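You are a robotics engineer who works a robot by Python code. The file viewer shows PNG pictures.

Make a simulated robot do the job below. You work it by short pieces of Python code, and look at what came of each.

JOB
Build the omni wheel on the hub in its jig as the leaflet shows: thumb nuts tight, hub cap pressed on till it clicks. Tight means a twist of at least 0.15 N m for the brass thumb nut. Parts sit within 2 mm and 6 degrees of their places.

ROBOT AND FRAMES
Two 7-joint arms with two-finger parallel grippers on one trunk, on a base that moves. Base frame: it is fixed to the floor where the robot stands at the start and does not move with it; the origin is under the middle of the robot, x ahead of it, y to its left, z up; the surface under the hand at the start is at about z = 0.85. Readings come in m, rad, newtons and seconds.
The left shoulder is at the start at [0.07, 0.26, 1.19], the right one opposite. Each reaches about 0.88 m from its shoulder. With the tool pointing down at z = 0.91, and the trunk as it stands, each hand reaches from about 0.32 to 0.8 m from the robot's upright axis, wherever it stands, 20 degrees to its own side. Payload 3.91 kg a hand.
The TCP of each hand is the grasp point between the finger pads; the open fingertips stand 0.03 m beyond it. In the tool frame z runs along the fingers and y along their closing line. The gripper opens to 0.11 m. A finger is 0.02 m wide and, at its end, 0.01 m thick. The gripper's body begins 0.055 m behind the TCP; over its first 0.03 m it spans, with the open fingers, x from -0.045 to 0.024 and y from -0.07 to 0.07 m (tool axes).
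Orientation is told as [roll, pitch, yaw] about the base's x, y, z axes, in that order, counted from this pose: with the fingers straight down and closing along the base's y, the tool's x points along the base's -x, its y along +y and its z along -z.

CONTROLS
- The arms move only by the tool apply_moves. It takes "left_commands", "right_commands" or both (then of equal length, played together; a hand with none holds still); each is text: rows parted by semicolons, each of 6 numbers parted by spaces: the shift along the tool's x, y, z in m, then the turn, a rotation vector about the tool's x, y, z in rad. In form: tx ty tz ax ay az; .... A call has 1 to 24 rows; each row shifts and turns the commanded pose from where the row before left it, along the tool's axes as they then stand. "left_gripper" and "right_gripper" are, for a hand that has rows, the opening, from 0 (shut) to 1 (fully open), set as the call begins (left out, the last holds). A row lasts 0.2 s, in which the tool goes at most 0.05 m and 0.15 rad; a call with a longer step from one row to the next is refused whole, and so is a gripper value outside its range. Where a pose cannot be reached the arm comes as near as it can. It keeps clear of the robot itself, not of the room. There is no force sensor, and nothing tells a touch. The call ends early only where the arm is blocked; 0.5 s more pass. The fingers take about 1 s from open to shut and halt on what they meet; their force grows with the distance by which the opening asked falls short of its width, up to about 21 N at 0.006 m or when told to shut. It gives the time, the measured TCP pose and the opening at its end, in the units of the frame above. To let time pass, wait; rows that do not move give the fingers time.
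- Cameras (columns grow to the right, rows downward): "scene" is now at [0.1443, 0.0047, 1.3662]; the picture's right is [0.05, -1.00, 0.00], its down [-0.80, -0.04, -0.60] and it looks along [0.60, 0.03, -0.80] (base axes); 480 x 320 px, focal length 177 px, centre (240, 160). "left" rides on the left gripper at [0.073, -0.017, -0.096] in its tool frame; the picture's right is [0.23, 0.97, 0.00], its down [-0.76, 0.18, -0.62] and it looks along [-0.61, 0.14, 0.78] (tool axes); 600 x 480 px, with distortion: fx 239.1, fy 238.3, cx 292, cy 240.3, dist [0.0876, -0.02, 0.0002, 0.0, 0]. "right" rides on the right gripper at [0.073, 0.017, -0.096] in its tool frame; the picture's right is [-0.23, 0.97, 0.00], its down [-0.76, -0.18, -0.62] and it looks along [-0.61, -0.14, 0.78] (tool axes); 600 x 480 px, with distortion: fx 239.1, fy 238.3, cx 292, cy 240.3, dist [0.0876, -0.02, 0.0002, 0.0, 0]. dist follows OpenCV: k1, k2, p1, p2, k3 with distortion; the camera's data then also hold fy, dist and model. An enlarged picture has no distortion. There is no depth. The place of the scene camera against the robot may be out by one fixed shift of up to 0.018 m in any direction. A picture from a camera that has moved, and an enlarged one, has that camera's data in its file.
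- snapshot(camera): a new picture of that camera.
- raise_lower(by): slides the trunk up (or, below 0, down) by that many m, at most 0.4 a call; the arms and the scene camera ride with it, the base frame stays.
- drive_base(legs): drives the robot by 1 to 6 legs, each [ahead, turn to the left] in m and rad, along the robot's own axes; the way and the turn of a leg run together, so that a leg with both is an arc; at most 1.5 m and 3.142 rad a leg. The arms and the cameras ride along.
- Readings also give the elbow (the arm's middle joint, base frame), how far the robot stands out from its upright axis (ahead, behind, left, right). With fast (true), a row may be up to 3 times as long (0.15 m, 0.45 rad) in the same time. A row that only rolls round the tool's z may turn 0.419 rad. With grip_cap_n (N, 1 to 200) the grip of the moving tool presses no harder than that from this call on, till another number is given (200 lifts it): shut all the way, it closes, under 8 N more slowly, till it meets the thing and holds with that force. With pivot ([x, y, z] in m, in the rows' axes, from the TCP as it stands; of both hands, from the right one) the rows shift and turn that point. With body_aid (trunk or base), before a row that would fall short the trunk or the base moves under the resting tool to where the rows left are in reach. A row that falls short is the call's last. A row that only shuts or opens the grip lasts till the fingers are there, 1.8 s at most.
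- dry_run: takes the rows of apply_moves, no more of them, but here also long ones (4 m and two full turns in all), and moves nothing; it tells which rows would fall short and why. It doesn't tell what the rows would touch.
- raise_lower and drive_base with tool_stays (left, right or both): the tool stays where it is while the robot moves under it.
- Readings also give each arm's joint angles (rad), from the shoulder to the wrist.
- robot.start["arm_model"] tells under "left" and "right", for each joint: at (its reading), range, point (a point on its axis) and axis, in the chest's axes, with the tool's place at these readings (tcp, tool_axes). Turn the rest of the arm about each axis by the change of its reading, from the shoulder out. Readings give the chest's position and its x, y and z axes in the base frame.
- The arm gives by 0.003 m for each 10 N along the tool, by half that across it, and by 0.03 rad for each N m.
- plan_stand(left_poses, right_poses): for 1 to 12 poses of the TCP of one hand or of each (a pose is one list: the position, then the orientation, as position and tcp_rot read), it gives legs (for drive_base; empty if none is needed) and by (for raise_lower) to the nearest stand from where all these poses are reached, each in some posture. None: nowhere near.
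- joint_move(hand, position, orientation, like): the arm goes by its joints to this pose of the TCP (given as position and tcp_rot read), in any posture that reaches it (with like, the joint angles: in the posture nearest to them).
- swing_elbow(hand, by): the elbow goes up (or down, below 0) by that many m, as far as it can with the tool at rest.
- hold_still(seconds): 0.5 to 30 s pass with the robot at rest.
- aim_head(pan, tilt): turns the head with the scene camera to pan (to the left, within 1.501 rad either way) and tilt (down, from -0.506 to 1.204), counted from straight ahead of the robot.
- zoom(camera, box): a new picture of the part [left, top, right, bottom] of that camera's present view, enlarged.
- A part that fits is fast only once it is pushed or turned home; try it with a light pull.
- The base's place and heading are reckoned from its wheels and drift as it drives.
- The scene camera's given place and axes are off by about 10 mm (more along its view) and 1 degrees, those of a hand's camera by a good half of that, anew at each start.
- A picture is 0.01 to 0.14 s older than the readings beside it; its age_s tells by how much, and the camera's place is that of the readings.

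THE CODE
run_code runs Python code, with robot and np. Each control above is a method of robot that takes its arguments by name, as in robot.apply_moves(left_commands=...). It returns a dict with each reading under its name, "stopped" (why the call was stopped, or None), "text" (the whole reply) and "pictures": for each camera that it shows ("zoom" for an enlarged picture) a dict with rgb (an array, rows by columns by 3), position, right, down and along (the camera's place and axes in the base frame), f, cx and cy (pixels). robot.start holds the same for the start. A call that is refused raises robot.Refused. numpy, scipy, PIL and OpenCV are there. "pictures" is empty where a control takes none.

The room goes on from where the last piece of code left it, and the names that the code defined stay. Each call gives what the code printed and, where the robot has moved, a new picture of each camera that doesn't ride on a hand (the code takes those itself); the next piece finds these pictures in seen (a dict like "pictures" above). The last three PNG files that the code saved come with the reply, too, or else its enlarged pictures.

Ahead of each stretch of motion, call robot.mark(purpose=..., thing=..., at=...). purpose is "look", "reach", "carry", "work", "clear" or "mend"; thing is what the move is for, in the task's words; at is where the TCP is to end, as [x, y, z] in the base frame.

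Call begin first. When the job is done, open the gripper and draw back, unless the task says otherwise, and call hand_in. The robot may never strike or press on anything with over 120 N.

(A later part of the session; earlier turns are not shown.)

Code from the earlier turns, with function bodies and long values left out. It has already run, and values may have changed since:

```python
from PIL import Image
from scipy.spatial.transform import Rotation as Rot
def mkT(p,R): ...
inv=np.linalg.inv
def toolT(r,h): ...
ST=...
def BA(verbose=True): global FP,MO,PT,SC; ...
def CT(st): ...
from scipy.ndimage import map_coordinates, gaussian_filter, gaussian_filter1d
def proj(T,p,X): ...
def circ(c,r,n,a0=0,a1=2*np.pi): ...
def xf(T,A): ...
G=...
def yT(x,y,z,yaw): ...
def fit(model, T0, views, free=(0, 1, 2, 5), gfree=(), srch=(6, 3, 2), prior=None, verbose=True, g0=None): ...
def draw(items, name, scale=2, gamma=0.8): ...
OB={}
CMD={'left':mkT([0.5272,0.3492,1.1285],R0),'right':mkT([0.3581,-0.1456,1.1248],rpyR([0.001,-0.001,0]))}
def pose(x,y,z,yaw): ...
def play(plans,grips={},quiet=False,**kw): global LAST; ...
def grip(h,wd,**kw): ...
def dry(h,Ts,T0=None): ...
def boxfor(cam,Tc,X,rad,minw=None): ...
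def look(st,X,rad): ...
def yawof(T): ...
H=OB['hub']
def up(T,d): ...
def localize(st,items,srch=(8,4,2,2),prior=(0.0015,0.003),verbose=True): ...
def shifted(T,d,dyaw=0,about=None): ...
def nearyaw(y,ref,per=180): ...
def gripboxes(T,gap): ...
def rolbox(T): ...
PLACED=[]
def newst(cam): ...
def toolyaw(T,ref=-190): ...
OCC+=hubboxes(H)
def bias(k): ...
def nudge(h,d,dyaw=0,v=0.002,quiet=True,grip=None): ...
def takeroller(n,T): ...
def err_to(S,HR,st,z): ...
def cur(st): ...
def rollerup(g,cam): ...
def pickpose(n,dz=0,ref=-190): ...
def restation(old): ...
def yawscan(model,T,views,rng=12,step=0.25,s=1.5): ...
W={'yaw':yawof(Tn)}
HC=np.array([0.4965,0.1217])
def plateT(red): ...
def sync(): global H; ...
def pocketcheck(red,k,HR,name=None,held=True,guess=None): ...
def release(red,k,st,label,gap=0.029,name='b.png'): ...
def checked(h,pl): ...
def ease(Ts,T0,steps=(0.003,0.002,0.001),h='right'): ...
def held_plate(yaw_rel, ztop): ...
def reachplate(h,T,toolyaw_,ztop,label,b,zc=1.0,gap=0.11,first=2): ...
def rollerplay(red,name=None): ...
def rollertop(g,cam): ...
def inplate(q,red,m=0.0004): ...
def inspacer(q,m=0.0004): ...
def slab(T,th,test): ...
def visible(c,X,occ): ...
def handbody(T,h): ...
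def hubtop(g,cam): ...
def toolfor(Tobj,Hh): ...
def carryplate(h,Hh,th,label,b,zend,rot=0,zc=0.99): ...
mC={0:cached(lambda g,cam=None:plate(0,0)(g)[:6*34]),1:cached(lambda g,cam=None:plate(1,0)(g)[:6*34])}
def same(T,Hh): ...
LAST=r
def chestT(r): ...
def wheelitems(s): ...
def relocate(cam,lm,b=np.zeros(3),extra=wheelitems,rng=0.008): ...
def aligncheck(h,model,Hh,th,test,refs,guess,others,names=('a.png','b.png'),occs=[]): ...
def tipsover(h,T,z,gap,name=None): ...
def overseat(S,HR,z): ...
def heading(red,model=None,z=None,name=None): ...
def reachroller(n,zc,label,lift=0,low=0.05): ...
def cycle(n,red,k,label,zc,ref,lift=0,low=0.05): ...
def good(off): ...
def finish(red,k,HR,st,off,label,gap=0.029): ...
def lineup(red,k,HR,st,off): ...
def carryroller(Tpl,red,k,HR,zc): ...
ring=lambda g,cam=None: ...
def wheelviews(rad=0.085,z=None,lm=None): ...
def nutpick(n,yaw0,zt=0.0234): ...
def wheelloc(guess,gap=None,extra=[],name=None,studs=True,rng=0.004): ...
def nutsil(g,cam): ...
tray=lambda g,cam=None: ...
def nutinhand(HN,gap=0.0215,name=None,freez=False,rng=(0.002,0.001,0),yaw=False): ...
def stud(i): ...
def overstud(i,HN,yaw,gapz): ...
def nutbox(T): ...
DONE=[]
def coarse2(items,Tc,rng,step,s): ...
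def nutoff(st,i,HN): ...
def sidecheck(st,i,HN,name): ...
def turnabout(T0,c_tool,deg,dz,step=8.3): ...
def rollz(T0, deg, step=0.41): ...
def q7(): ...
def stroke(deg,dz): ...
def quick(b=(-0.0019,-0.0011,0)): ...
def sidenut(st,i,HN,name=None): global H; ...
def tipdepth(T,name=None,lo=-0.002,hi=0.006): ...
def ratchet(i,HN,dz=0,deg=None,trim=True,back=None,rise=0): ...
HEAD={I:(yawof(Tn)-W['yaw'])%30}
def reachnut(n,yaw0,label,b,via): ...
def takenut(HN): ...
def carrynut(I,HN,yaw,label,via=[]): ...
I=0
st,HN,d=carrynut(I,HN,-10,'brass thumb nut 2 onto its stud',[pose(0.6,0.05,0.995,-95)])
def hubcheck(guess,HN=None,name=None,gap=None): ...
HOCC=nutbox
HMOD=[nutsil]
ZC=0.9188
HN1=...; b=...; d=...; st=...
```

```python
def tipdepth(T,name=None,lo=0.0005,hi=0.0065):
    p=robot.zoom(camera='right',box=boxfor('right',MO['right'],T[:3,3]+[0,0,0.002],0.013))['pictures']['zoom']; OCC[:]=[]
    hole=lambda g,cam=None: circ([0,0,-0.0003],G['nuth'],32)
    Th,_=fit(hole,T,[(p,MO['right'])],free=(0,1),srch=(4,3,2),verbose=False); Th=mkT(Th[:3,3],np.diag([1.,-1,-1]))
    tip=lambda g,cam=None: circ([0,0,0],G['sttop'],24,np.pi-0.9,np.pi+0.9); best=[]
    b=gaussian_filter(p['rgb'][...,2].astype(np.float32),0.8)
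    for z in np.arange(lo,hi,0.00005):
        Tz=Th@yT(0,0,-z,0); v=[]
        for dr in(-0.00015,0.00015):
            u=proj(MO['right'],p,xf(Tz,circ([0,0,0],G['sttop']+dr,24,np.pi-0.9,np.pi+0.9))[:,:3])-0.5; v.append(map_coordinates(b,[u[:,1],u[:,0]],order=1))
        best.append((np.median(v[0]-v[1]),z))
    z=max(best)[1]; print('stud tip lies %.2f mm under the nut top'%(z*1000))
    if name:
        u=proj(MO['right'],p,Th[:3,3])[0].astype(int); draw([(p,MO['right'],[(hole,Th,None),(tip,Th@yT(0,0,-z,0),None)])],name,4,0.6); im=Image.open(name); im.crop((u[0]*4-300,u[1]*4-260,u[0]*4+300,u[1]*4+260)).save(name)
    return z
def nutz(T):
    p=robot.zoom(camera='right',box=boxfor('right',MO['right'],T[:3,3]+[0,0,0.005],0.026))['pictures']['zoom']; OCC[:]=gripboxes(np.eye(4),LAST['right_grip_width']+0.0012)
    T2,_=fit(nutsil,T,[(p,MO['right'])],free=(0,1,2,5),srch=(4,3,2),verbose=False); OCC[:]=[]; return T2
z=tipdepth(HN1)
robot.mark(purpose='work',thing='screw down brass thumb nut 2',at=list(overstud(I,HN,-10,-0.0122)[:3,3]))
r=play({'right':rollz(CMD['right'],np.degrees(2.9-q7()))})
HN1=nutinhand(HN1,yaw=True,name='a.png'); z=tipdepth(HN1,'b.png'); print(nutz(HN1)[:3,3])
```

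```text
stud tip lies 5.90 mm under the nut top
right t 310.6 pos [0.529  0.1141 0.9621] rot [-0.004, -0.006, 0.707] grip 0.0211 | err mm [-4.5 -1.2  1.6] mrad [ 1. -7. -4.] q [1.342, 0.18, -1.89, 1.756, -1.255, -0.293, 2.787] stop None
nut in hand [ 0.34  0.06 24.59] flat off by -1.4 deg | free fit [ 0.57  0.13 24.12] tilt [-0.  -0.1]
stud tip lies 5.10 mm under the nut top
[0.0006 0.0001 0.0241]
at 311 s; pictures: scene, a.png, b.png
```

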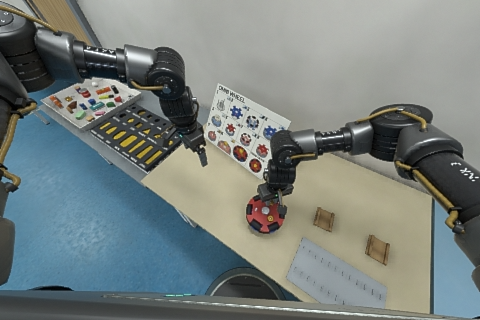

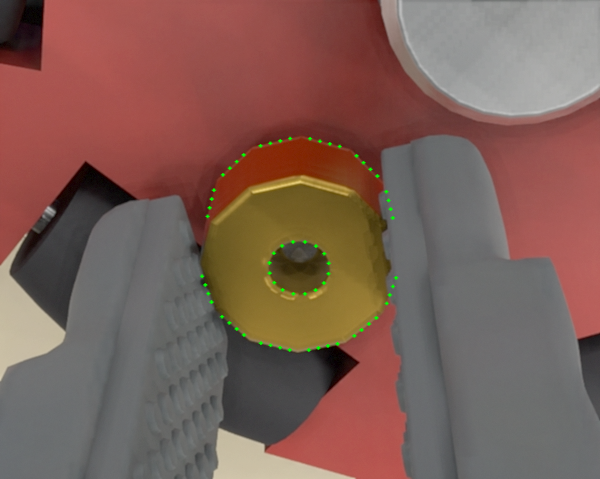

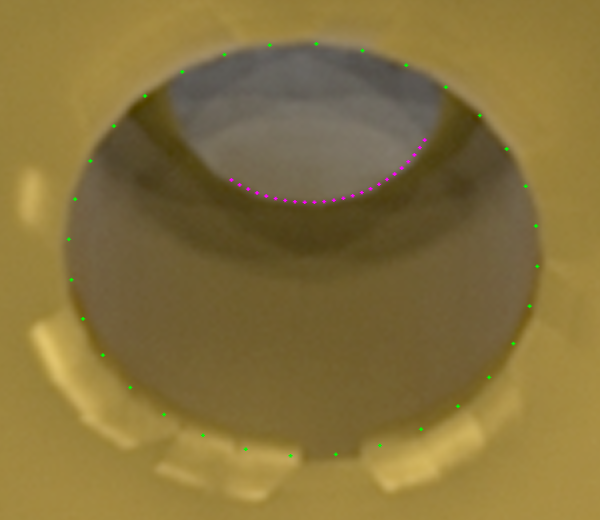

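```python
def ratchet(i,HN,deg=None,rise=0):
    play({'right':[up(CMD['right'],rise)]*(3 if rise else 1)},{'right':0.029},quiet=True)
    back=np.degrees(q7()+2.85) if deg is None else deg
    play({'right':rollz(CMD['right'],-back)},quiet=True)
    T=nutz(nutinhand(HN,gap=0.029,yaw=True,rng=(0.003,0.003,0)))
    e=T[:3,3]*[1,1,0]
    if np.linalg.norm(e)>0.0018: play({'right':[shifted(CMD['right'],CMD['right'][:3,:3]@e*0.6)]*2},{'right':0},quiet=True)
    else: grip('right',0,quiet=True)
    T=nutz(nutinhand(T,yaw=True)); y0=yawof(T); z0=tipdepth(T)
    deg=np.degrees(2.9-q7()) if deg is None else deg
    r=play({'right':rollz(CMD['right'],deg)})
    T=nutz(nutinhand(T,yaw=True,name='a.png')); z=tipdepth(T,'b.png')
    print('== turned %.0f, slip mod 30: %.1f, advance %.2f, in hand'%(deg,(yawof(T)-y0+15)%30-15,(z0-z)*1000),(T[:3,3]*1000).round(1),'fingertips at %.1f'%((z+T[2,3]-0.0314)*1000))
    return T,z
HN1,z=ratchet(I,HN1,rise=0.0007)
if z+HN1[2,3]-0.0314>-0.0036: HN1,z=ratchet(I,HN1)
```

```text
nut in hand [ 0.55 -0.15 24.59] flat off by -7.8 deg | free fit [ 0.76 -0.08 24.2 ] tilt [-0.1  0.5]
nut in hand [ 1.06  0.12 24.19] flat off by -7.6 deg | free fit [ 1.04  0.15 24.2 ] tilt [-0.1  0.5]
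stud tip lies 5.10 mm under the nut top
right t 319.5 pos [0.5294 0.115  0.9616] rot [0.003, -0.004, 0.703] grip 0.0208 | err mm [-4.1 -0.3  0.4] mrad [  5.  -1. -12.] q [1.335, 0.185, -1.878, 1.752, -1.262, -0.293, 2.782] stop None
nut in hand [ 1.09  0.15 24.17] flat off by -7.2 deg | free fit [ 1.02  0.15 24.33] tilt [0.1 0.3]
stud tip lies 4.25 mm under the nut top
== turned 322, slip mod 30: 0.7, advance 0.85, in hand [ 1.   0.1 24.3] fingertips at -2.8
nut in hand [ 0.4   0.24 24.32] flat off by -14.6 deg | free fit [ 0.48  0.26 24.17] tilt [0. 0.]
nut in hand [ 0.15  0.16 24.17] flat off by -14.2 deg | free fit [ 0.16  0.17 24.15] tilt [-0.  0.]
stud tip lies 4.20 mm under the nut top
right t 328.2 pos [0.5293 0.1138 0.9612] rot [-0.003, 0.001, 0.706] grip 0.0198 | err mm [-4.2 -1.5  0. ] mrad [-3. -1. -8.] q [1.321, 0.183, -1.864, 1.742, -1.276, -0.3, 2.772] stop None
nut in hand [ 0.59  0.19 24.17] flat off by -9.3 deg | free fit [ 0.44  0.14 24.53] tilt [0.4 0.2]
stud tip lies 3.20 mm under the nut top
== turned 322, slip mod 30: 5.5, advance 1.00, in hand [ 0.4  0.1 24.5] fingertips at -3.7
at 328 s; pictures: scene, a.png, b.png
```

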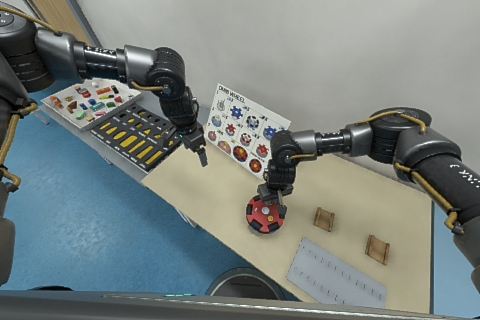

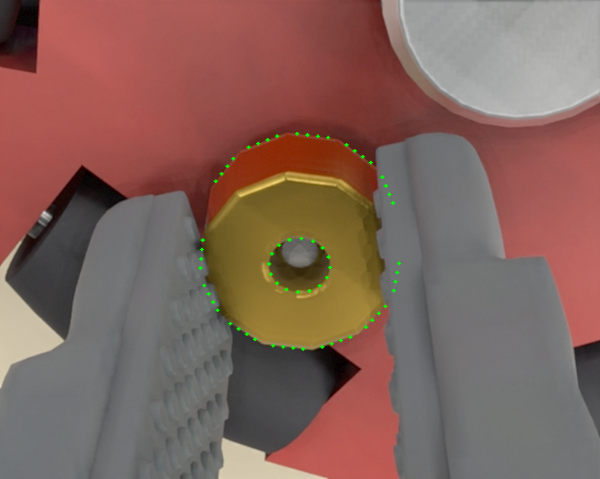

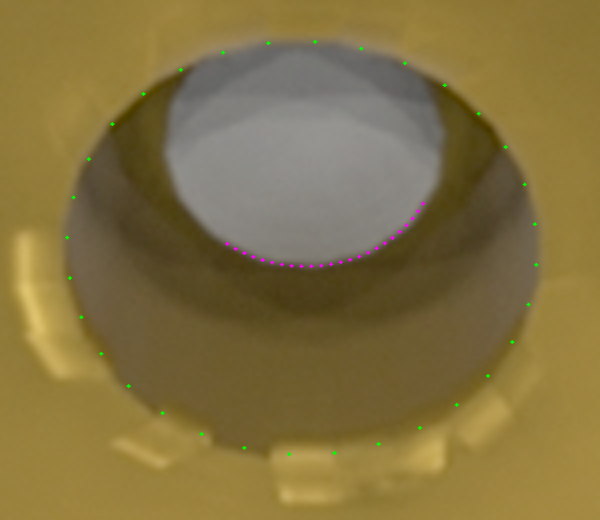

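```python
HN1,z=ratchet(I,HN1,rise=0.0015)
need=(z-0.0018)*360/0.001+100; print('next',need)
if z>0.0021: HN1,z=ratchet(I,HN1,deg=min(need,320),rise=0.0006 if z+HN1[2,3]-0.0314<-0.003 else 0)
```

```text
nut in hand [ 1.53 -0.02 24.51] flat off by -5.0 deg | free fit [-0.31 -0.47 28.04] tilt [0.1 0.6]
nut in hand [-0.57 -0.01 27.99] flat off by 13.5 deg | free fit [-0.19  0.1  27.31] tilt [0.1 0.2]
stud tip lies 3.25 mm under the nut top
right t 337.0 pos [0.5292 0.114  0.964 ] rot [-0.001, 0.004, 0.699] grip 0.0195 | err mm [-4.3 -1.3  1.3] mrad [ -3.   2. -12.] q [1.368, 0.171, -1.923, 1.761, -1.227, -0.267, 2.806] stop None
nut in hand [ 0.25  0.35 27.26] flat off by 2.8 deg | free fit [-0.37  0.17 28.48] tilt [ 0.4 -0. ]
stud tip lies 2.30 mm under the nut top
== turned 323, slip mod 30: -0.4, advance 0.95, in hand [-0.4  0.2 28.5] fingertips at -0.6
next 280.00000000000034
nut in hand [-1.33 -0.23 28.52] flat off by -13.0 deg | free fit [-0.9  -0.11 27.63] tilt [0.3 0.4]
nut in hand [-0.53  0.07 27.65] flat off by 6.5 deg | free fit [-0.42  0.08 27.49] tilt [ 0.3 -0. ]
stud tip lies 2.35 mm under the nut top
right t 344.7 pos [0.5298 0.114  0.9639] rot [-0.002, 0.002, 0.704] grip 0.0001 | err mm [-3.7 -1.3  1.2] mrad [-3.  0. -7.] q [1.363, 0.175, -1.915, 1.761, -1.236, -0.272, 2.801] stop None
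nut in hand [ 0.47  0.89 27.51] flat off by 14.1 deg | free fit [ 1.64  0.91 23.56] tilt [-4.2 -4.7]
stud tip lies 0.95 mm under the nut top
== turned 280, slip mod 30: 8.0, advance 1.40, in hand [-0.8  0.3 30.3] fingertips at -0.2
at 345 s; pictures: scene, a.png, b.png
```

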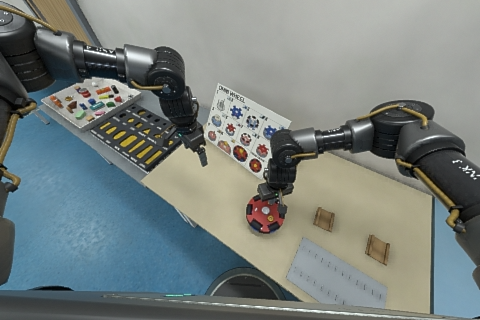

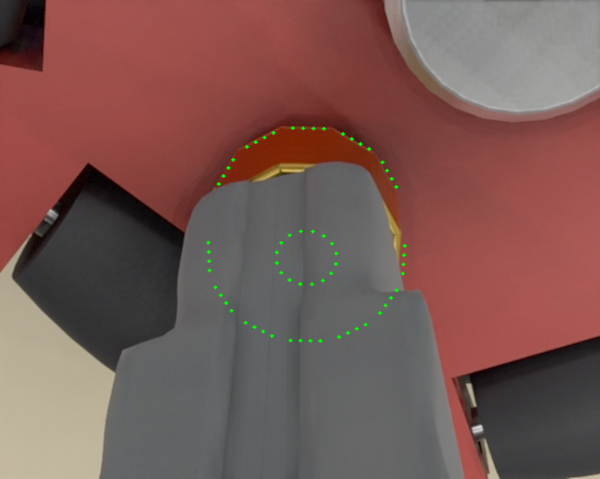

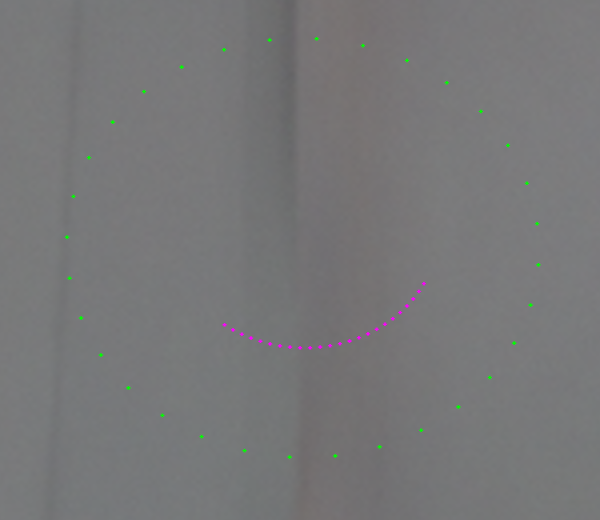

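```python
robot.mark(purpose='mend',thing='grip brass thumb nut 2 deeper and tighten it',at=list(up(overstud(I,HN,-10,-0.0122),-0.001)[:3,3]))
play({'right':[up(CMD['right'],0.001)]*3},{'right':0.029},quiet=True)
def tangential(i,ref): return nearyaw(W['yaw']+120*i,ref)   # tool heading whose closing line is square to the radius
y=toolyaw(CMD['right'],-300); yt=tangential(I,-190); print(y,yt)
r=play({'right':rollz(CMD['right'],-(yt+35-y))})
T=nutz(nutinhand(mkT([0,0,0.030],HN1[:3,:3]),gap=0.029,yaw=True,rng=(0.004,0.004,0),name='a.png')); print(T[:3,3]); z=tipdepth(T,'b.png')
st=hubcheck(np.array([-0.002,-0.0015,0.001]),None,gap=0.029); print('stud in hand',((inv(SC[st])@stud(I))[:3,3]*1000).round(2))
```

```text
-319.2826250771451 -193.37207762023468
right t 348.0 pos [0.5296 0.1137 0.9648] rot [-0.001, 0.001, -2.77] grip 0.0292 | err mm [-3.9 -1.6  1.1] mrad [ 1. -1. -6.] q [1.532, 0.08, -2.208, 1.791, -0.949, -0.169, 0.084] stop None
nut in hand [ 0.8 -0.1 30. ] flat off by -5.0 deg | free fit [ 0.67 -0.15 30.3 ] tilt [0.1 0. ]
[ 0.0007 -0.0001  0.0302]
stud tip lies 2.25 mm under the nut top
hub -12.13; hub in cover [ 0.84  0.13 12.8 ] 0.96 bias [-1.9 -1.5  1.4]
stud in hand [ 0.17 -0.45 33.51]
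at 348 s; pictures: scene, a.png, b.png
```

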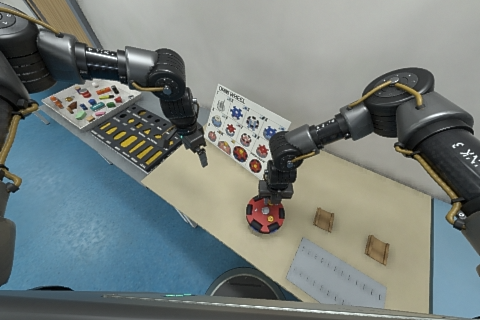

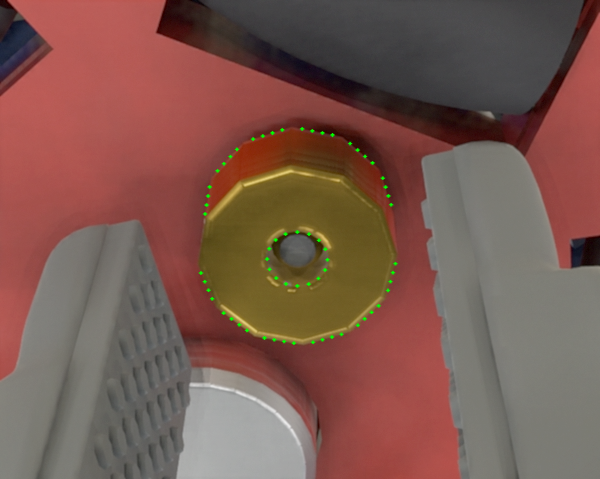

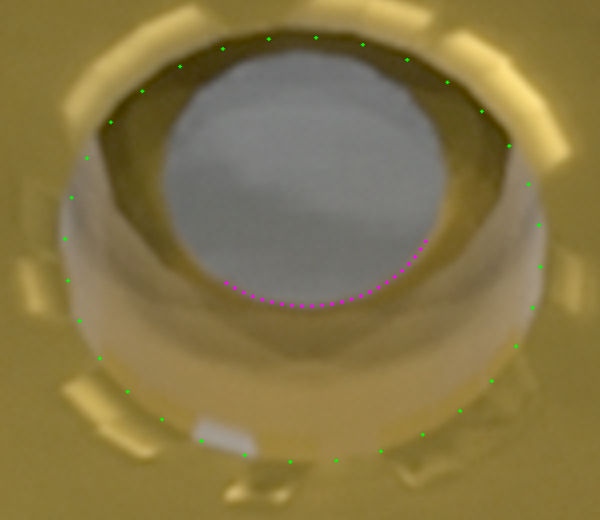

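```python
def headingof(T): return (yawof(toolT(LAST,'right')@T))%30
def twist(T,deg):
    r=grip('right',0,quiet=True); T=nutz(nutinhand(T,yaw=True)); y0=yawof(T); z0=tipdepth(T); w0=r['right_grip_width']
    r=play({'right':rollz(CMD['right'],deg,0.25)})
    T1=nutz(nutinhand(T,yaw=True,name='a.png')); z=tipdepth(T1,'b.png')
    print('== twisted %.0f (full slip would read %.1f), slip mod 30: %.1f, advance %.2f, width %.1f -> %.1f, in hand'%(deg,(-deg+15)%30-15,(yawof(T1)-y0+15)%30-15,(z0-z)*1000,w0*1000,r['right_grip_width']*1000),(T[:3,3]*1000).round(1),(T1[:3,3]*1000).round(1))
    return T1
nudge('right',[0,0,-0.007],v=0.004)
T=nutz(nutinhand(shifted(T,[0,0,-0.0065]),gap=0.029,yaw=True,rng=(0.003,0.003,0))); print(T[:3,3])
robot.mark(purpose='work',thing='tighten brass thumb nut 2',at=list(CMD['right'][:3,3]+[-0.002,-0.0015,0.001]))
T1=twist(T,72)
```

```text
nut in hand [ 0.01 -0.28 23.74] flat off by -5.4 deg | free fit [-0.26 -0.37 24.15] tilt [-1.1 -1.4]
[-0.     -0.0003  0.0238]
nut in hand [-0.67 -0.25 23.82] flat off by -5.3 deg | free fit [-0.63 -0.26 23.77] tilt [ 0.1 -0.1]
stud tip lies 2.25 mm under the nut top
right t 351.5 pos [0.53   0.1139 0.9565] rot [0.004, 0.002, 2.259] grip 0.0195 | err mm [-3.5 -1.4 -0.2] mrad [-4.  2. -3.] q [1.4, 0.148, -2.009, 1.747, -1.141, -0.243, 1.253] stop None
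nut in hand [-0.48 -0.04 23.74] flat off by 6.5 deg | free fit [-0.71 -0.04 24.05] tilt [-0.9  0.2]
stud tip lies 1.80 mm under the nut top
== twisted 72 (full slip would read -12.0), slip mod 30: 11.9, advance 0.45, width 20.9 -> 19.5, in hand [-0.6 -0.2 23.7] [-0.5 -0.1 23.9]
at 352 s; pictures: scene, a.png, b.png
```

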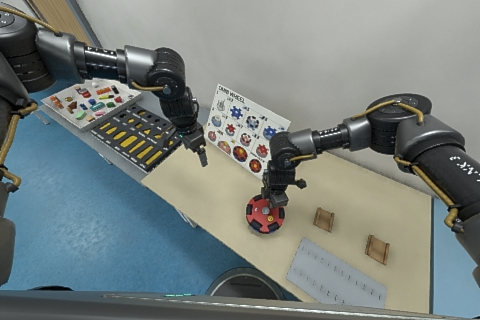

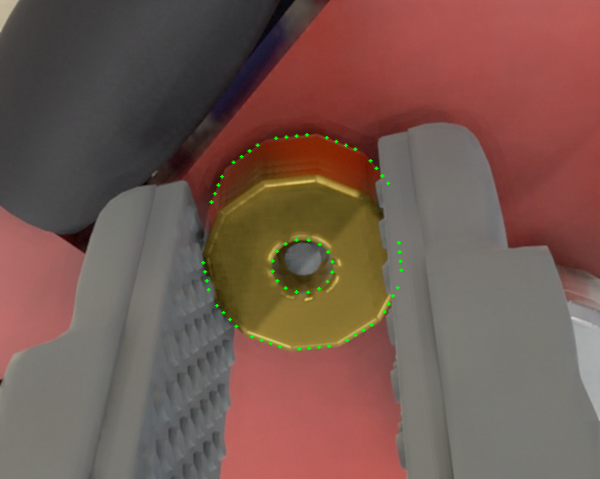

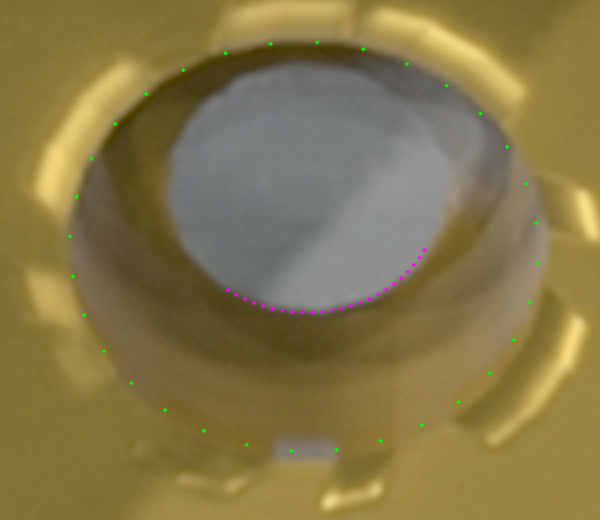

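```python
def springback(T):
    grip('right',0.029,quiet=True); T2=nutz(nutinhand(T,gap=0.029,yaw=True,rng=(0.003,0.003,0)))
    d=CMD['right'][:3,:3]@(T2[:3,3]-T[:3,3]); rad=stud(I)[:3,3]-H[:3,3]; tg=np.array([rad[1],-rad[0],0])/0.036
    print('spring-back along the clockwise tangent %.2f mm'%(d@tg*1000)); return T2
T2=springback(T1)
play({'right':rollz(CMD['right'],-72)},quiet=True)
T=nutz(nutinhand(T2,gap=0.029,yaw=True,rng=(0.003,0.003,0))); tipdepth(T,'c.png')
T1=twist(T,70)
```

```text
nut in hand [-0.42  0.27 23.88] flat off by 6.6 deg | free fit [-0.47  0.28 23.83] tilt [-0.8  0.1]
spring-back along the clockwise tangent 0.33 mm
nut in hand [ 0.34 -0.04 23.9 ] flat off by -11.5 deg | free fit [ 0.7   0.06 23.03] tilt [0.  0.2]
stud tip lies 1.95 mm under the nut top
nut in hand [ 0.41  0.07 22.99] flat off by -11.7 deg | free fit [ 0.5   0.12 22.79] tilt [-0.1  0.1]
stud tip lies 2.00 mm under the nut top
right t 356.1 pos [0.5283 0.1149 0.956 ] rot [0.001, 0.0, 2.291] grip 0.0211 | err mm [-5.2 -0.4 -0.7] mrad [-1.  1. -6.] q [1.414, 0.147, -2.021, 1.758, -1.133, -0.237, 1.232] stop None
nut in hand [ 0.13  0.11 22.79] flat off by -6.5 deg | free fit [ 0.03  0.11 22.95] tilt [-0.3  0.3]
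stud tip lies 1.85 mm under the nut top
== twisted 70 (full slip would read -10.0), slip mod 30: 5.3, advance 0.15, width 21.2 -> 21.1, in hand [ 0.5  0.1 22.8] [ 0.   0.1 23. ]
at 356 s; pictures: scene, c.png, a.png, b.png
```

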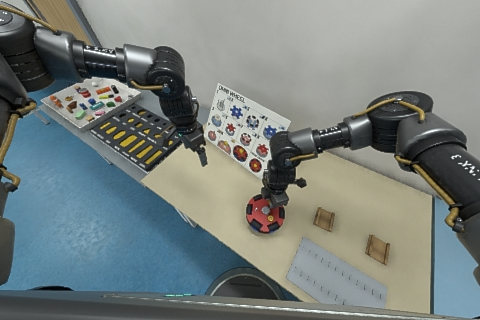

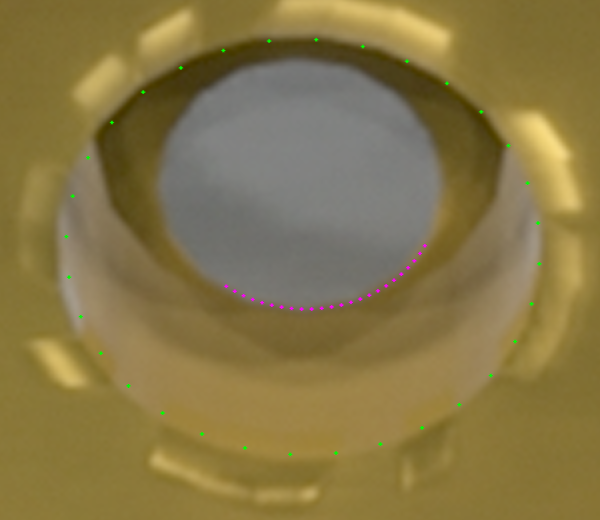

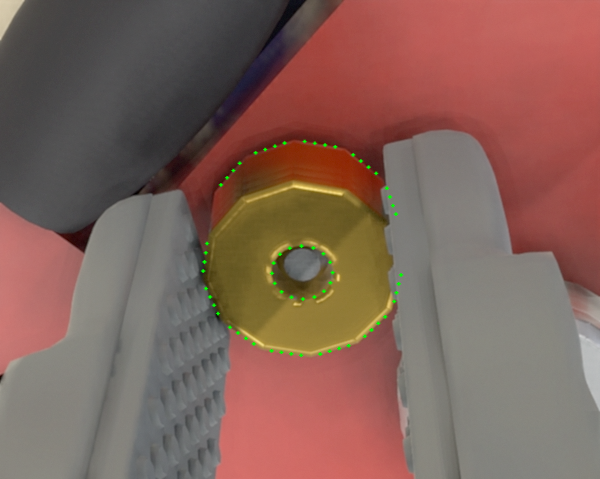

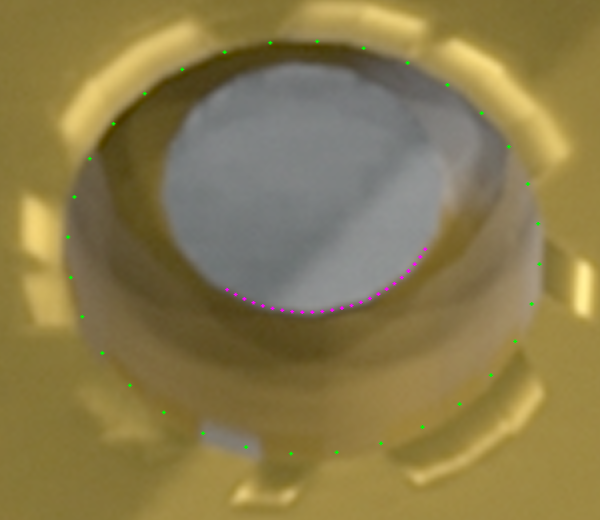

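```python
w0=W['yaw']; Tn=sidenut(quick((-0.002,-0.0015,0.0)),I,T1); print('hub before',w0)
q0=q7(); rr=toolT(LAST,'right')
T2=springback(T1); print('q7',q0,q7(),'nut turned in hand',yawof(T2)-yawof(T1),(T2[:3,3]-T1[:3,3])*1000)
Tn=sidenut(quick((-0.002,-0.0015,0.0)),I,T2,'a.png')
```

```text
side: hub -13.36 (cover -13.36); nut top over stud tip 1.18 mm, x off -0.06, heading against hub 16.5
hub before -12.130970480299416
nut in hand [-0.15  0.2  23.03] flat off by -6.5 deg | free fit [-0.11  0.24 22.9 ] tilt [-0.2  0.3]
spring-back along the clockwise tangent 0.04 mm
q7 1.232 1.23 nut turned in hand -0.20930497993533947 [-0.1294  0.1375 -0.091 ]
side: hub -13.29 (cover -13.29); nut top over stud tip 1.19 mm, x off -0.01, heading against hub 16.1
at 357 s; pictures: scene, a.png
```

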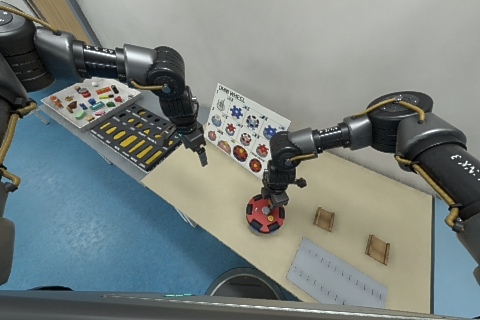

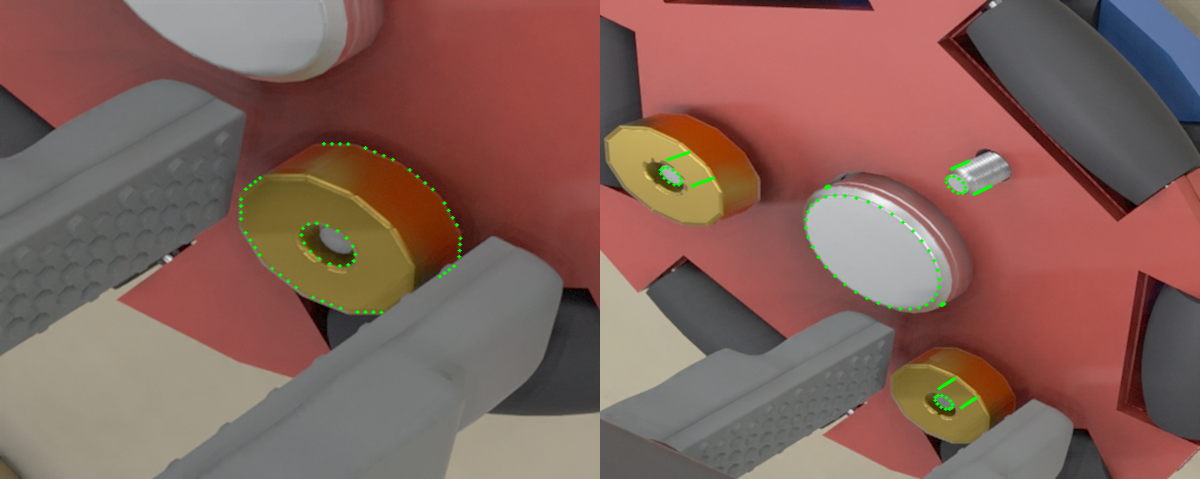

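```python
import inspect
print(q7(), toolyaw(CMD['right'],-200))
print(CMD['right'])
print(T2)
```

```text
1.23 -228.37204197731216
[[ 0.6643 -0.7475 -0.      0.5335]
 [-0.7475 -0.6643 -0.      0.1153]
 [-0.      0.     -1.      0.9567]
 [ 0.      0.      0.      1.    ]]
[[ 0.3662  0.9305  0.     -0.0001]
 [ 0.9305 -0.3662  0.      0.0002]
 [ 0.      0.     -1.      0.0229]
 [ 0.      0.      0.      1.    ]]
at 357 s; pictures: none, as the robot has not moved
```

```python
robot.mark(purpose='work',thing='brass thumb nut (tighten)',at=list(CMD['right'][:3,3]))
play({'right':rollz(CMD['right'],-66)},quiet=True)
T=nutz(nutinhand(T2,gap=0.029,yaw=True,rng=(0.003,0.003,0)))
z=tipdepth(T,'c.png'); print(toolyaw(CMD['right'],-200))
T1=twist(T,66)
im=Image.new('RGB',(1200,520)); im.paste(Image.open('c.png'),(0,0)); im.paste(Image.open('b.png'),(600,0)); im.save('d.png')
```

```text
nut in hand [-0.39  1.01 22.94] flat off by -0.3 deg | free fit [-0.29  1.05 22.74] tilt [-0.   0.1]
stud tip lies 2.00 mm under the nut top
-162.372059527941
nut in hand [-0.19  0.13 22.73] flat off by -1.1 deg | free fit [-0.23  0.12 22.8 ] tilt [-0.1  0. ]
stud tip lies 2.00 mm under the nut top
right t 360.7 pos [0.5306 0.113  0.9574] rot [0.001, -0.002, 2.294] grip 0.021 | err mm [-2.9 -2.3  0.7] mrad [ 1.  2. -3.] q [1.398, 0.154, -2.011, 1.749, -1.134, -0.246, 1.215] stop None
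nut in hand [-0.    0.19 22.76] flat off by -6.2 deg | free fit [-0.29  0.09 23.34] tilt [-0.2  0.1]
stud tip lies 1.95 mm under the nut top
== twisted 66 (full slip would read -6.0), slip mod 30: -5.1, advance 0.05, width 20.1 -> 21.0, in hand [-0.2  0.1 22.8] [-0.3  0.1 23.3]
at 361 s; pictures: scene, a.png, b.png, d.png
```

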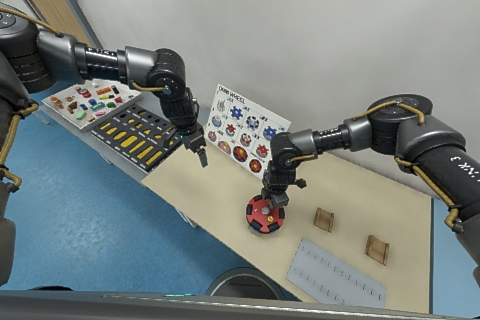

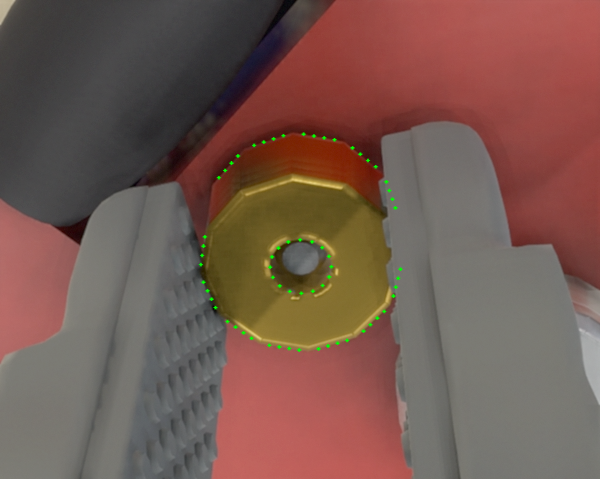

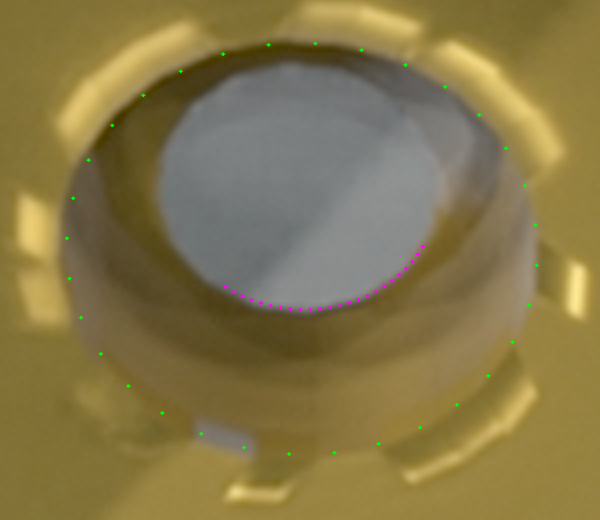

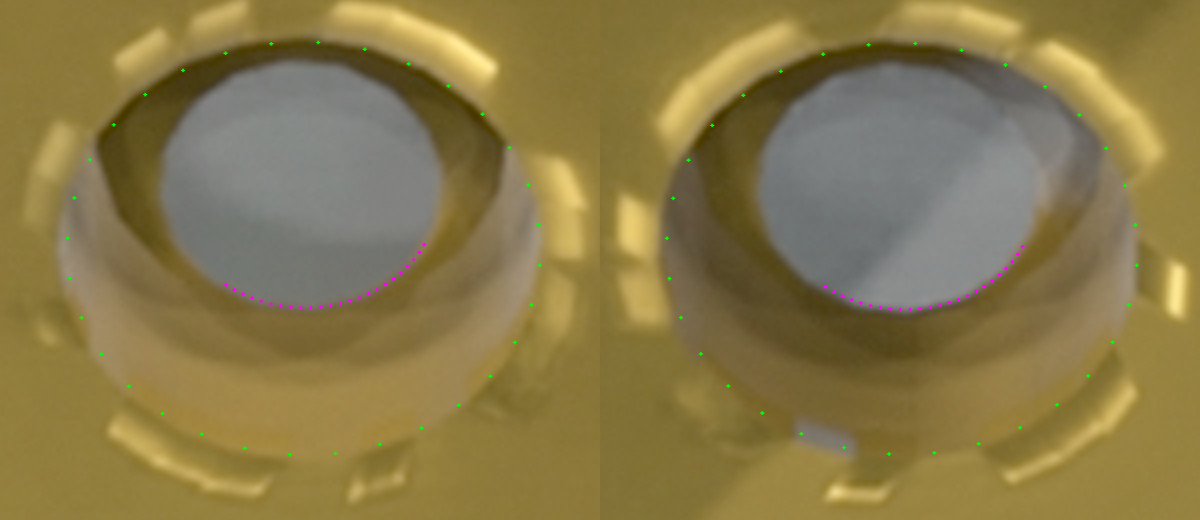

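```python
DONE.append(0) if 0 not in DONE else None
HEAD[0]=16.1
p=robot.zoom(camera='scene',box=[190,70,330,210])['pictures']['zoom']; Image.fromarray(p['rgb']).save('a.png'); PZ=p
print(p['rgb'].shape,p['f'],p['cx'],p['cy'],p['position'])
pl_=robot.snapshot(camera='left')['pictures']['left']; Image.fromarray(pl_['rgb']).save('b.png')
pr_=robot.snapshot(camera='right')['pictures']['right']; Image.fromarray(pr_['rgb']).save('c.png')
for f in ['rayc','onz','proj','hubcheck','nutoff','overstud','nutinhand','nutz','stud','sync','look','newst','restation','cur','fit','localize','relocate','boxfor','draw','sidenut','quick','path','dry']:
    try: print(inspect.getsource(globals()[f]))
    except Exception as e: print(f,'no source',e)
print({k:(v[:3,3].round(4),round(yawof(v),1)) for k,v in OB.items()})
```

```text
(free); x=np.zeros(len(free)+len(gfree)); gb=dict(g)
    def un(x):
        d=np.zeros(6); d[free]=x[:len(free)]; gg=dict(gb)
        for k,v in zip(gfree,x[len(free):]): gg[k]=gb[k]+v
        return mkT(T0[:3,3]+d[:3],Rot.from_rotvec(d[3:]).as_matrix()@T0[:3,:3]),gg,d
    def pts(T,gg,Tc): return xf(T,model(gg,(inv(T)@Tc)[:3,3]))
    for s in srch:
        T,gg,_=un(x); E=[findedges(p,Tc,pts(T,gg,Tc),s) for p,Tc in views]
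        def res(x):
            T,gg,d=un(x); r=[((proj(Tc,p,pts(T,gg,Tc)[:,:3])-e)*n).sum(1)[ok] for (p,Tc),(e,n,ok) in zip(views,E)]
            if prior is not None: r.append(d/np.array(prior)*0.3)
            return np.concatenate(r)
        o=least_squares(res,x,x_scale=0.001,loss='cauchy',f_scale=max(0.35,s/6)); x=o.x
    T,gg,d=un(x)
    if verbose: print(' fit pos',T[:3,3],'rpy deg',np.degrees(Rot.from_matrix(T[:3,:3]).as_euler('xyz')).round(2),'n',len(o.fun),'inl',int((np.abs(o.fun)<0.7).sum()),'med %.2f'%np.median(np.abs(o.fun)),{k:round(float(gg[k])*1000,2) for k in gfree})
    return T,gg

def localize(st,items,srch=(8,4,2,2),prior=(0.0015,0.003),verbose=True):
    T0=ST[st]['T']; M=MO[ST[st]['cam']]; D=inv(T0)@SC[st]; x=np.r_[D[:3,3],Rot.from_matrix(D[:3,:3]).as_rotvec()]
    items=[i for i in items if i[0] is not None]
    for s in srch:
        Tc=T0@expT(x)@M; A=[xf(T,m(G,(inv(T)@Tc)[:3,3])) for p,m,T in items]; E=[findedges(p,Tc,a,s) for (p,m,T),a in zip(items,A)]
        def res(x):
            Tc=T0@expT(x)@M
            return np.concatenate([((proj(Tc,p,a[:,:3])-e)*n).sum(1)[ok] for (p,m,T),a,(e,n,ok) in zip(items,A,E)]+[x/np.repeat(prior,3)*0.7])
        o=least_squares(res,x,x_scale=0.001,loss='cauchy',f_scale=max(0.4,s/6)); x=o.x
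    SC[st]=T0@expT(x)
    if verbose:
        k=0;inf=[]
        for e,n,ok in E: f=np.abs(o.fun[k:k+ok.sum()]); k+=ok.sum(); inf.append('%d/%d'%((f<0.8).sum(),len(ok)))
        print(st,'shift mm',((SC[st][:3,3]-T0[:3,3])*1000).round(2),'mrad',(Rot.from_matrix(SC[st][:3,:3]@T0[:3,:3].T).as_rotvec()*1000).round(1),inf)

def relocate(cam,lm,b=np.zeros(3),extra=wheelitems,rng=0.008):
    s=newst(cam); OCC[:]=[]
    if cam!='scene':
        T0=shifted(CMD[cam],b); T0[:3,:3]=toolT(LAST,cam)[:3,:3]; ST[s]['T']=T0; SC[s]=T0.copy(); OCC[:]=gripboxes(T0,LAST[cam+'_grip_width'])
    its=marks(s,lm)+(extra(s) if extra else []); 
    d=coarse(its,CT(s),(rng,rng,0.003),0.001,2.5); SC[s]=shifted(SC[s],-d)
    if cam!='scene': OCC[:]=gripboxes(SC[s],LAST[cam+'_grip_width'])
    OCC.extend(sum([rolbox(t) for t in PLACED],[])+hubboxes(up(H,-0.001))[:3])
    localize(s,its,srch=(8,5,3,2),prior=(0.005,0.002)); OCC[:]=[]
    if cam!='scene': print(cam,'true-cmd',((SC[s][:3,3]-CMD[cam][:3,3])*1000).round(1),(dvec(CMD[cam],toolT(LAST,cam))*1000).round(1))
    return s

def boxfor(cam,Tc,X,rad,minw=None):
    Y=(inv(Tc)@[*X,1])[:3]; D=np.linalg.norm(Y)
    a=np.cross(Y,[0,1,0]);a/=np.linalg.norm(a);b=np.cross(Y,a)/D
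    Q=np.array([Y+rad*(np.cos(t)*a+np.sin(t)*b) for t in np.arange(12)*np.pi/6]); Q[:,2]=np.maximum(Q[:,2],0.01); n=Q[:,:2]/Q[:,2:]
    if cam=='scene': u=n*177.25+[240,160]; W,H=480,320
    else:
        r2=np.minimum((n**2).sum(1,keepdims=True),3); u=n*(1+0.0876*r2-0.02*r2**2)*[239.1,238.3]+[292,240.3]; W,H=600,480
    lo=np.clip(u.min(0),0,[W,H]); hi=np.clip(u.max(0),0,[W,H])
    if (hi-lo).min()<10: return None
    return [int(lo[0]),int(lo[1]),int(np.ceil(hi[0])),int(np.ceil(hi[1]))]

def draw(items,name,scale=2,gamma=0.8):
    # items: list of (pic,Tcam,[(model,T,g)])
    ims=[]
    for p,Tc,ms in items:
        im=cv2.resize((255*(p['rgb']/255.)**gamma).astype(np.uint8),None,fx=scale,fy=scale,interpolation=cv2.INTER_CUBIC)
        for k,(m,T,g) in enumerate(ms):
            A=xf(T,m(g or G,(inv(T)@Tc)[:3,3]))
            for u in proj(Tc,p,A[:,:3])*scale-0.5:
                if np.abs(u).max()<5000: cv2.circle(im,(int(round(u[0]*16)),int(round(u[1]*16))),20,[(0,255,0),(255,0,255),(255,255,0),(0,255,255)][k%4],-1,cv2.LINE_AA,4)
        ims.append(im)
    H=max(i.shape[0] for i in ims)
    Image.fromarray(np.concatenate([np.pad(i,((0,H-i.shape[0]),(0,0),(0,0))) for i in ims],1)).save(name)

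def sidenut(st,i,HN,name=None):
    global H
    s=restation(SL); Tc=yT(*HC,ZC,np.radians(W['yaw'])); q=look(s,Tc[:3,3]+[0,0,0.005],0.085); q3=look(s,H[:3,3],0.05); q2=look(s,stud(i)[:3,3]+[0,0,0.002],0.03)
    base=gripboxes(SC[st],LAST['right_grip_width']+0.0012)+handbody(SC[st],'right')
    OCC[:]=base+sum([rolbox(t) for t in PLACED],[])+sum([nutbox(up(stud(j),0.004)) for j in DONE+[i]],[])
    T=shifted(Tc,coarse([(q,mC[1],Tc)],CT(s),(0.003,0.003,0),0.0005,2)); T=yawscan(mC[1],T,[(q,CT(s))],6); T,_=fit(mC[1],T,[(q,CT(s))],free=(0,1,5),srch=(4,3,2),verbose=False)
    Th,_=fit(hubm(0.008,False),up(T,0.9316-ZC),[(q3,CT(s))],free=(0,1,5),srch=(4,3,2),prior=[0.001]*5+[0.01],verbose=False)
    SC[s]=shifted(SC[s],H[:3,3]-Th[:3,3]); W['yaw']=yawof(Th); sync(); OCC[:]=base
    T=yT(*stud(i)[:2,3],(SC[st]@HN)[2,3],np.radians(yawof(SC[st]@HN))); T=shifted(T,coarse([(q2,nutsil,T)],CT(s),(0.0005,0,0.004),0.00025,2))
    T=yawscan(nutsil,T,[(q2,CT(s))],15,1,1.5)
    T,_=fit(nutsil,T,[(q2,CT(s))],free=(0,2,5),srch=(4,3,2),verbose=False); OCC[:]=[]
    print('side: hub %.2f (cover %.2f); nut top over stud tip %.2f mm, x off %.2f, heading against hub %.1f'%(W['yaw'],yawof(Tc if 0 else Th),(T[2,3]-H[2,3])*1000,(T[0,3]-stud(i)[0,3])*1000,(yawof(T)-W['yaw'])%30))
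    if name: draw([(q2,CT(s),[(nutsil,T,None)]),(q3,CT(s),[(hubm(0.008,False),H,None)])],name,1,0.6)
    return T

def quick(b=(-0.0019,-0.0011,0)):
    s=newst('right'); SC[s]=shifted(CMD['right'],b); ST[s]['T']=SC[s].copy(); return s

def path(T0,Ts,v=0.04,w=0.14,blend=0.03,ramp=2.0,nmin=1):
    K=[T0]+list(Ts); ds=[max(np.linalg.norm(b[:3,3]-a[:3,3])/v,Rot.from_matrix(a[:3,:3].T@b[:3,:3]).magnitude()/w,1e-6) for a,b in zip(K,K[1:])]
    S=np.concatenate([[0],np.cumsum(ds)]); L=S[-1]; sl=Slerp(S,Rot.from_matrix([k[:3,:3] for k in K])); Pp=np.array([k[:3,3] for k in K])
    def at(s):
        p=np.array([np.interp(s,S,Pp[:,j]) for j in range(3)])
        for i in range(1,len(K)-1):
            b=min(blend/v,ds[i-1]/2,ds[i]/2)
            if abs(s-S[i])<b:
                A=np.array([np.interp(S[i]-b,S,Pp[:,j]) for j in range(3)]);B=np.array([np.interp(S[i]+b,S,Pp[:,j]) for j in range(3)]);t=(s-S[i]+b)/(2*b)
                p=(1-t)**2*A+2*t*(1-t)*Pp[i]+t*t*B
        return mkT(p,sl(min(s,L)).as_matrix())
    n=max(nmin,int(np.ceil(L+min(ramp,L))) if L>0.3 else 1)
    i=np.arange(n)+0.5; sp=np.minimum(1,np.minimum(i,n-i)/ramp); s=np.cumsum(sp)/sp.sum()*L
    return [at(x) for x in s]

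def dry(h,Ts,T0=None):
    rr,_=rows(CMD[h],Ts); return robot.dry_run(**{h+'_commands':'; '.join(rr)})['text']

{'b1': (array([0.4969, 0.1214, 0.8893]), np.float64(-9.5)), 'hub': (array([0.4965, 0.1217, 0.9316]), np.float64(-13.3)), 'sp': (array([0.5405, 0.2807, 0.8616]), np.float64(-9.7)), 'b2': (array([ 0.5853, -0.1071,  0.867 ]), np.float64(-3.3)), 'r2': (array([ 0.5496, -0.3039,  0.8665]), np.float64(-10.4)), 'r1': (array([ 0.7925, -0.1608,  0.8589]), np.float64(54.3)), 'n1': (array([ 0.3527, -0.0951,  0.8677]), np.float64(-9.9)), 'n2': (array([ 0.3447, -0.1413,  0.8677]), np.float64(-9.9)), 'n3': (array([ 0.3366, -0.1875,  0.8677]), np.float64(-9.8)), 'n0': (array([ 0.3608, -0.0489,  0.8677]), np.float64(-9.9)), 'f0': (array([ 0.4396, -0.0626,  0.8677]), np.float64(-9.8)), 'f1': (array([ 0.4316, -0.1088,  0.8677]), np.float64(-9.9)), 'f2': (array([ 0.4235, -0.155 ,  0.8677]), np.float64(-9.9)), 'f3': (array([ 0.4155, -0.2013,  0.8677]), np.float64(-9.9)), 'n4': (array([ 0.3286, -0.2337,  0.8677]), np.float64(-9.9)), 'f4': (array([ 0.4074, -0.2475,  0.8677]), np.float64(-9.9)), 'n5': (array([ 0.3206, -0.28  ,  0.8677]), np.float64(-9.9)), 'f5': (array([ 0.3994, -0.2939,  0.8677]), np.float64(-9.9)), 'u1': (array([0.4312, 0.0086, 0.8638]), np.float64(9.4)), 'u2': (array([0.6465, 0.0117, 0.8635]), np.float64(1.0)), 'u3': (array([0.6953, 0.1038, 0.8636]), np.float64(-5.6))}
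at 361 s; pictures: a.png, b.png, c.png
```

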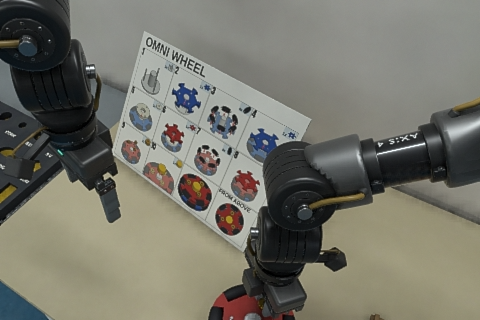

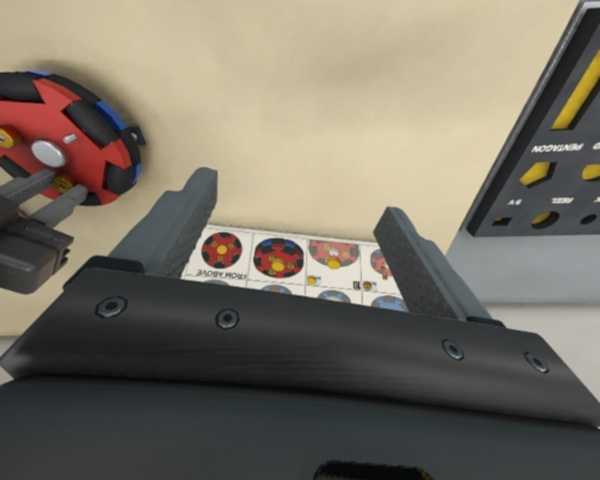

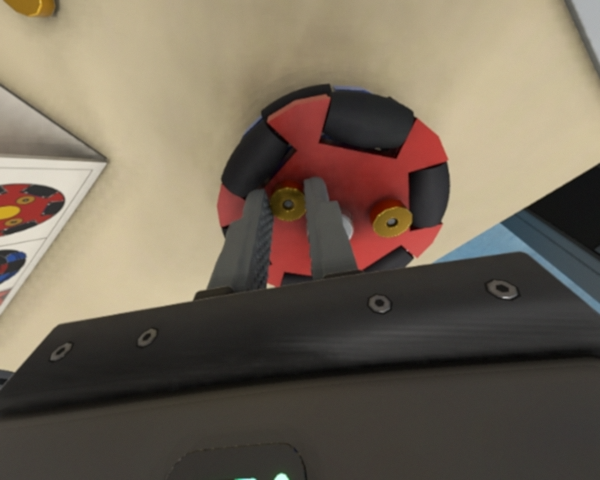

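```python
p=PZ
def ray_(p,u):
    d=np.array(p['right'])*(u[0]-p['cx'])/p['f']+np.array(p['down'])*(u[1]-p['cy'])/p['f']+np.array(p['along']); return np.array(p['position']),d/np.linalg.norm(d)
def hit(p,u,z):
    o,d=ray_(p,u); return o+d*(z-o[2])/d[2]
BL=hit(p,(112,153),0.851); BR=hit(p,(243,250),0.851); print(BL,BR,np.linalg.norm(BL-BR))
e=(BL-BR)/np.linalg.norm(BL-BR)
for B,u in((BR,(311,120)),(BL,(145,31))):
    o,d=ray_(p,u); t=((B-o)@e)/(d@e); print(o+t*d)
# both tops: same height & same width
for z in np.arange(1.0,1.16,0.02):
    a=hit(p,(311,120),z); b=hit(p,(145,31),z); print(round(z,2),a.round(3),b.round(3),np.linalg.norm(a-b).round(3))
```

```text
[0.8122 0.5644 0.851 ] [0.6761 0.1719 0.851 ] 0.415484243076288
[0.8202 0.1219 1.1036]
[0.9517 0.5161 1.1107]
1.0 [0.947 0.128 1.   ] [1.121 0.616 1.   ] 0.518
1.02 [0.923 0.127 1.02 ] [1.09  0.598 1.02 ] 0.5
1.04 [0.898 0.126 1.04 ] [1.06 0.58 1.04] 0.482
1.06 [0.874 0.125 1.06 ] [1.029 0.562 1.06 ] 0.464
1.08 [0.849 0.123 1.08 ] [0.999 0.544 1.08 ] 0.446
1.1 [0.825 0.122 1.1  ] [0.968 0.526 1.1  ] 0.428
1.12 [0.8   0.121 1.12 ] [0.938 0.508 1.12 ] 0.41
1.14 [0.776 0.12  1.14 ] [0.907 0.49  1.14 ] 0.393
at 361 s; pictures: none, as the robot has not moved
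```

```python
st=quick((-0.0025,-0.0018,0.0005))
p=look(st,np.array([0.68,0.17,0.87]),0.07); Image.fromarray(p['rgb']).resize((p['rgb'].shape[1]*2,p['rgb'].shape[0]*2),Image.BICUBIC).save('a.png'); PQ=p; SQ=st
print(p['rgb'].shape)
for y in (-290,-280):
    Tt=nutpick('u3',y,0.0248); print(toolyaw(Tt,-280),Tt[:3,3])
    print(dry('right',[up(CMD['right'],0.04),up(Tt,0.07),Tt]))
```

```text
(479, 600, 3)
-290.56 [0.6953 0.1038 0.8884]
every row is in reach
-290.56 [0.6953 0.1038 0.8884]
every row is in reach
at 361 s; pictures: scene, a.png
```

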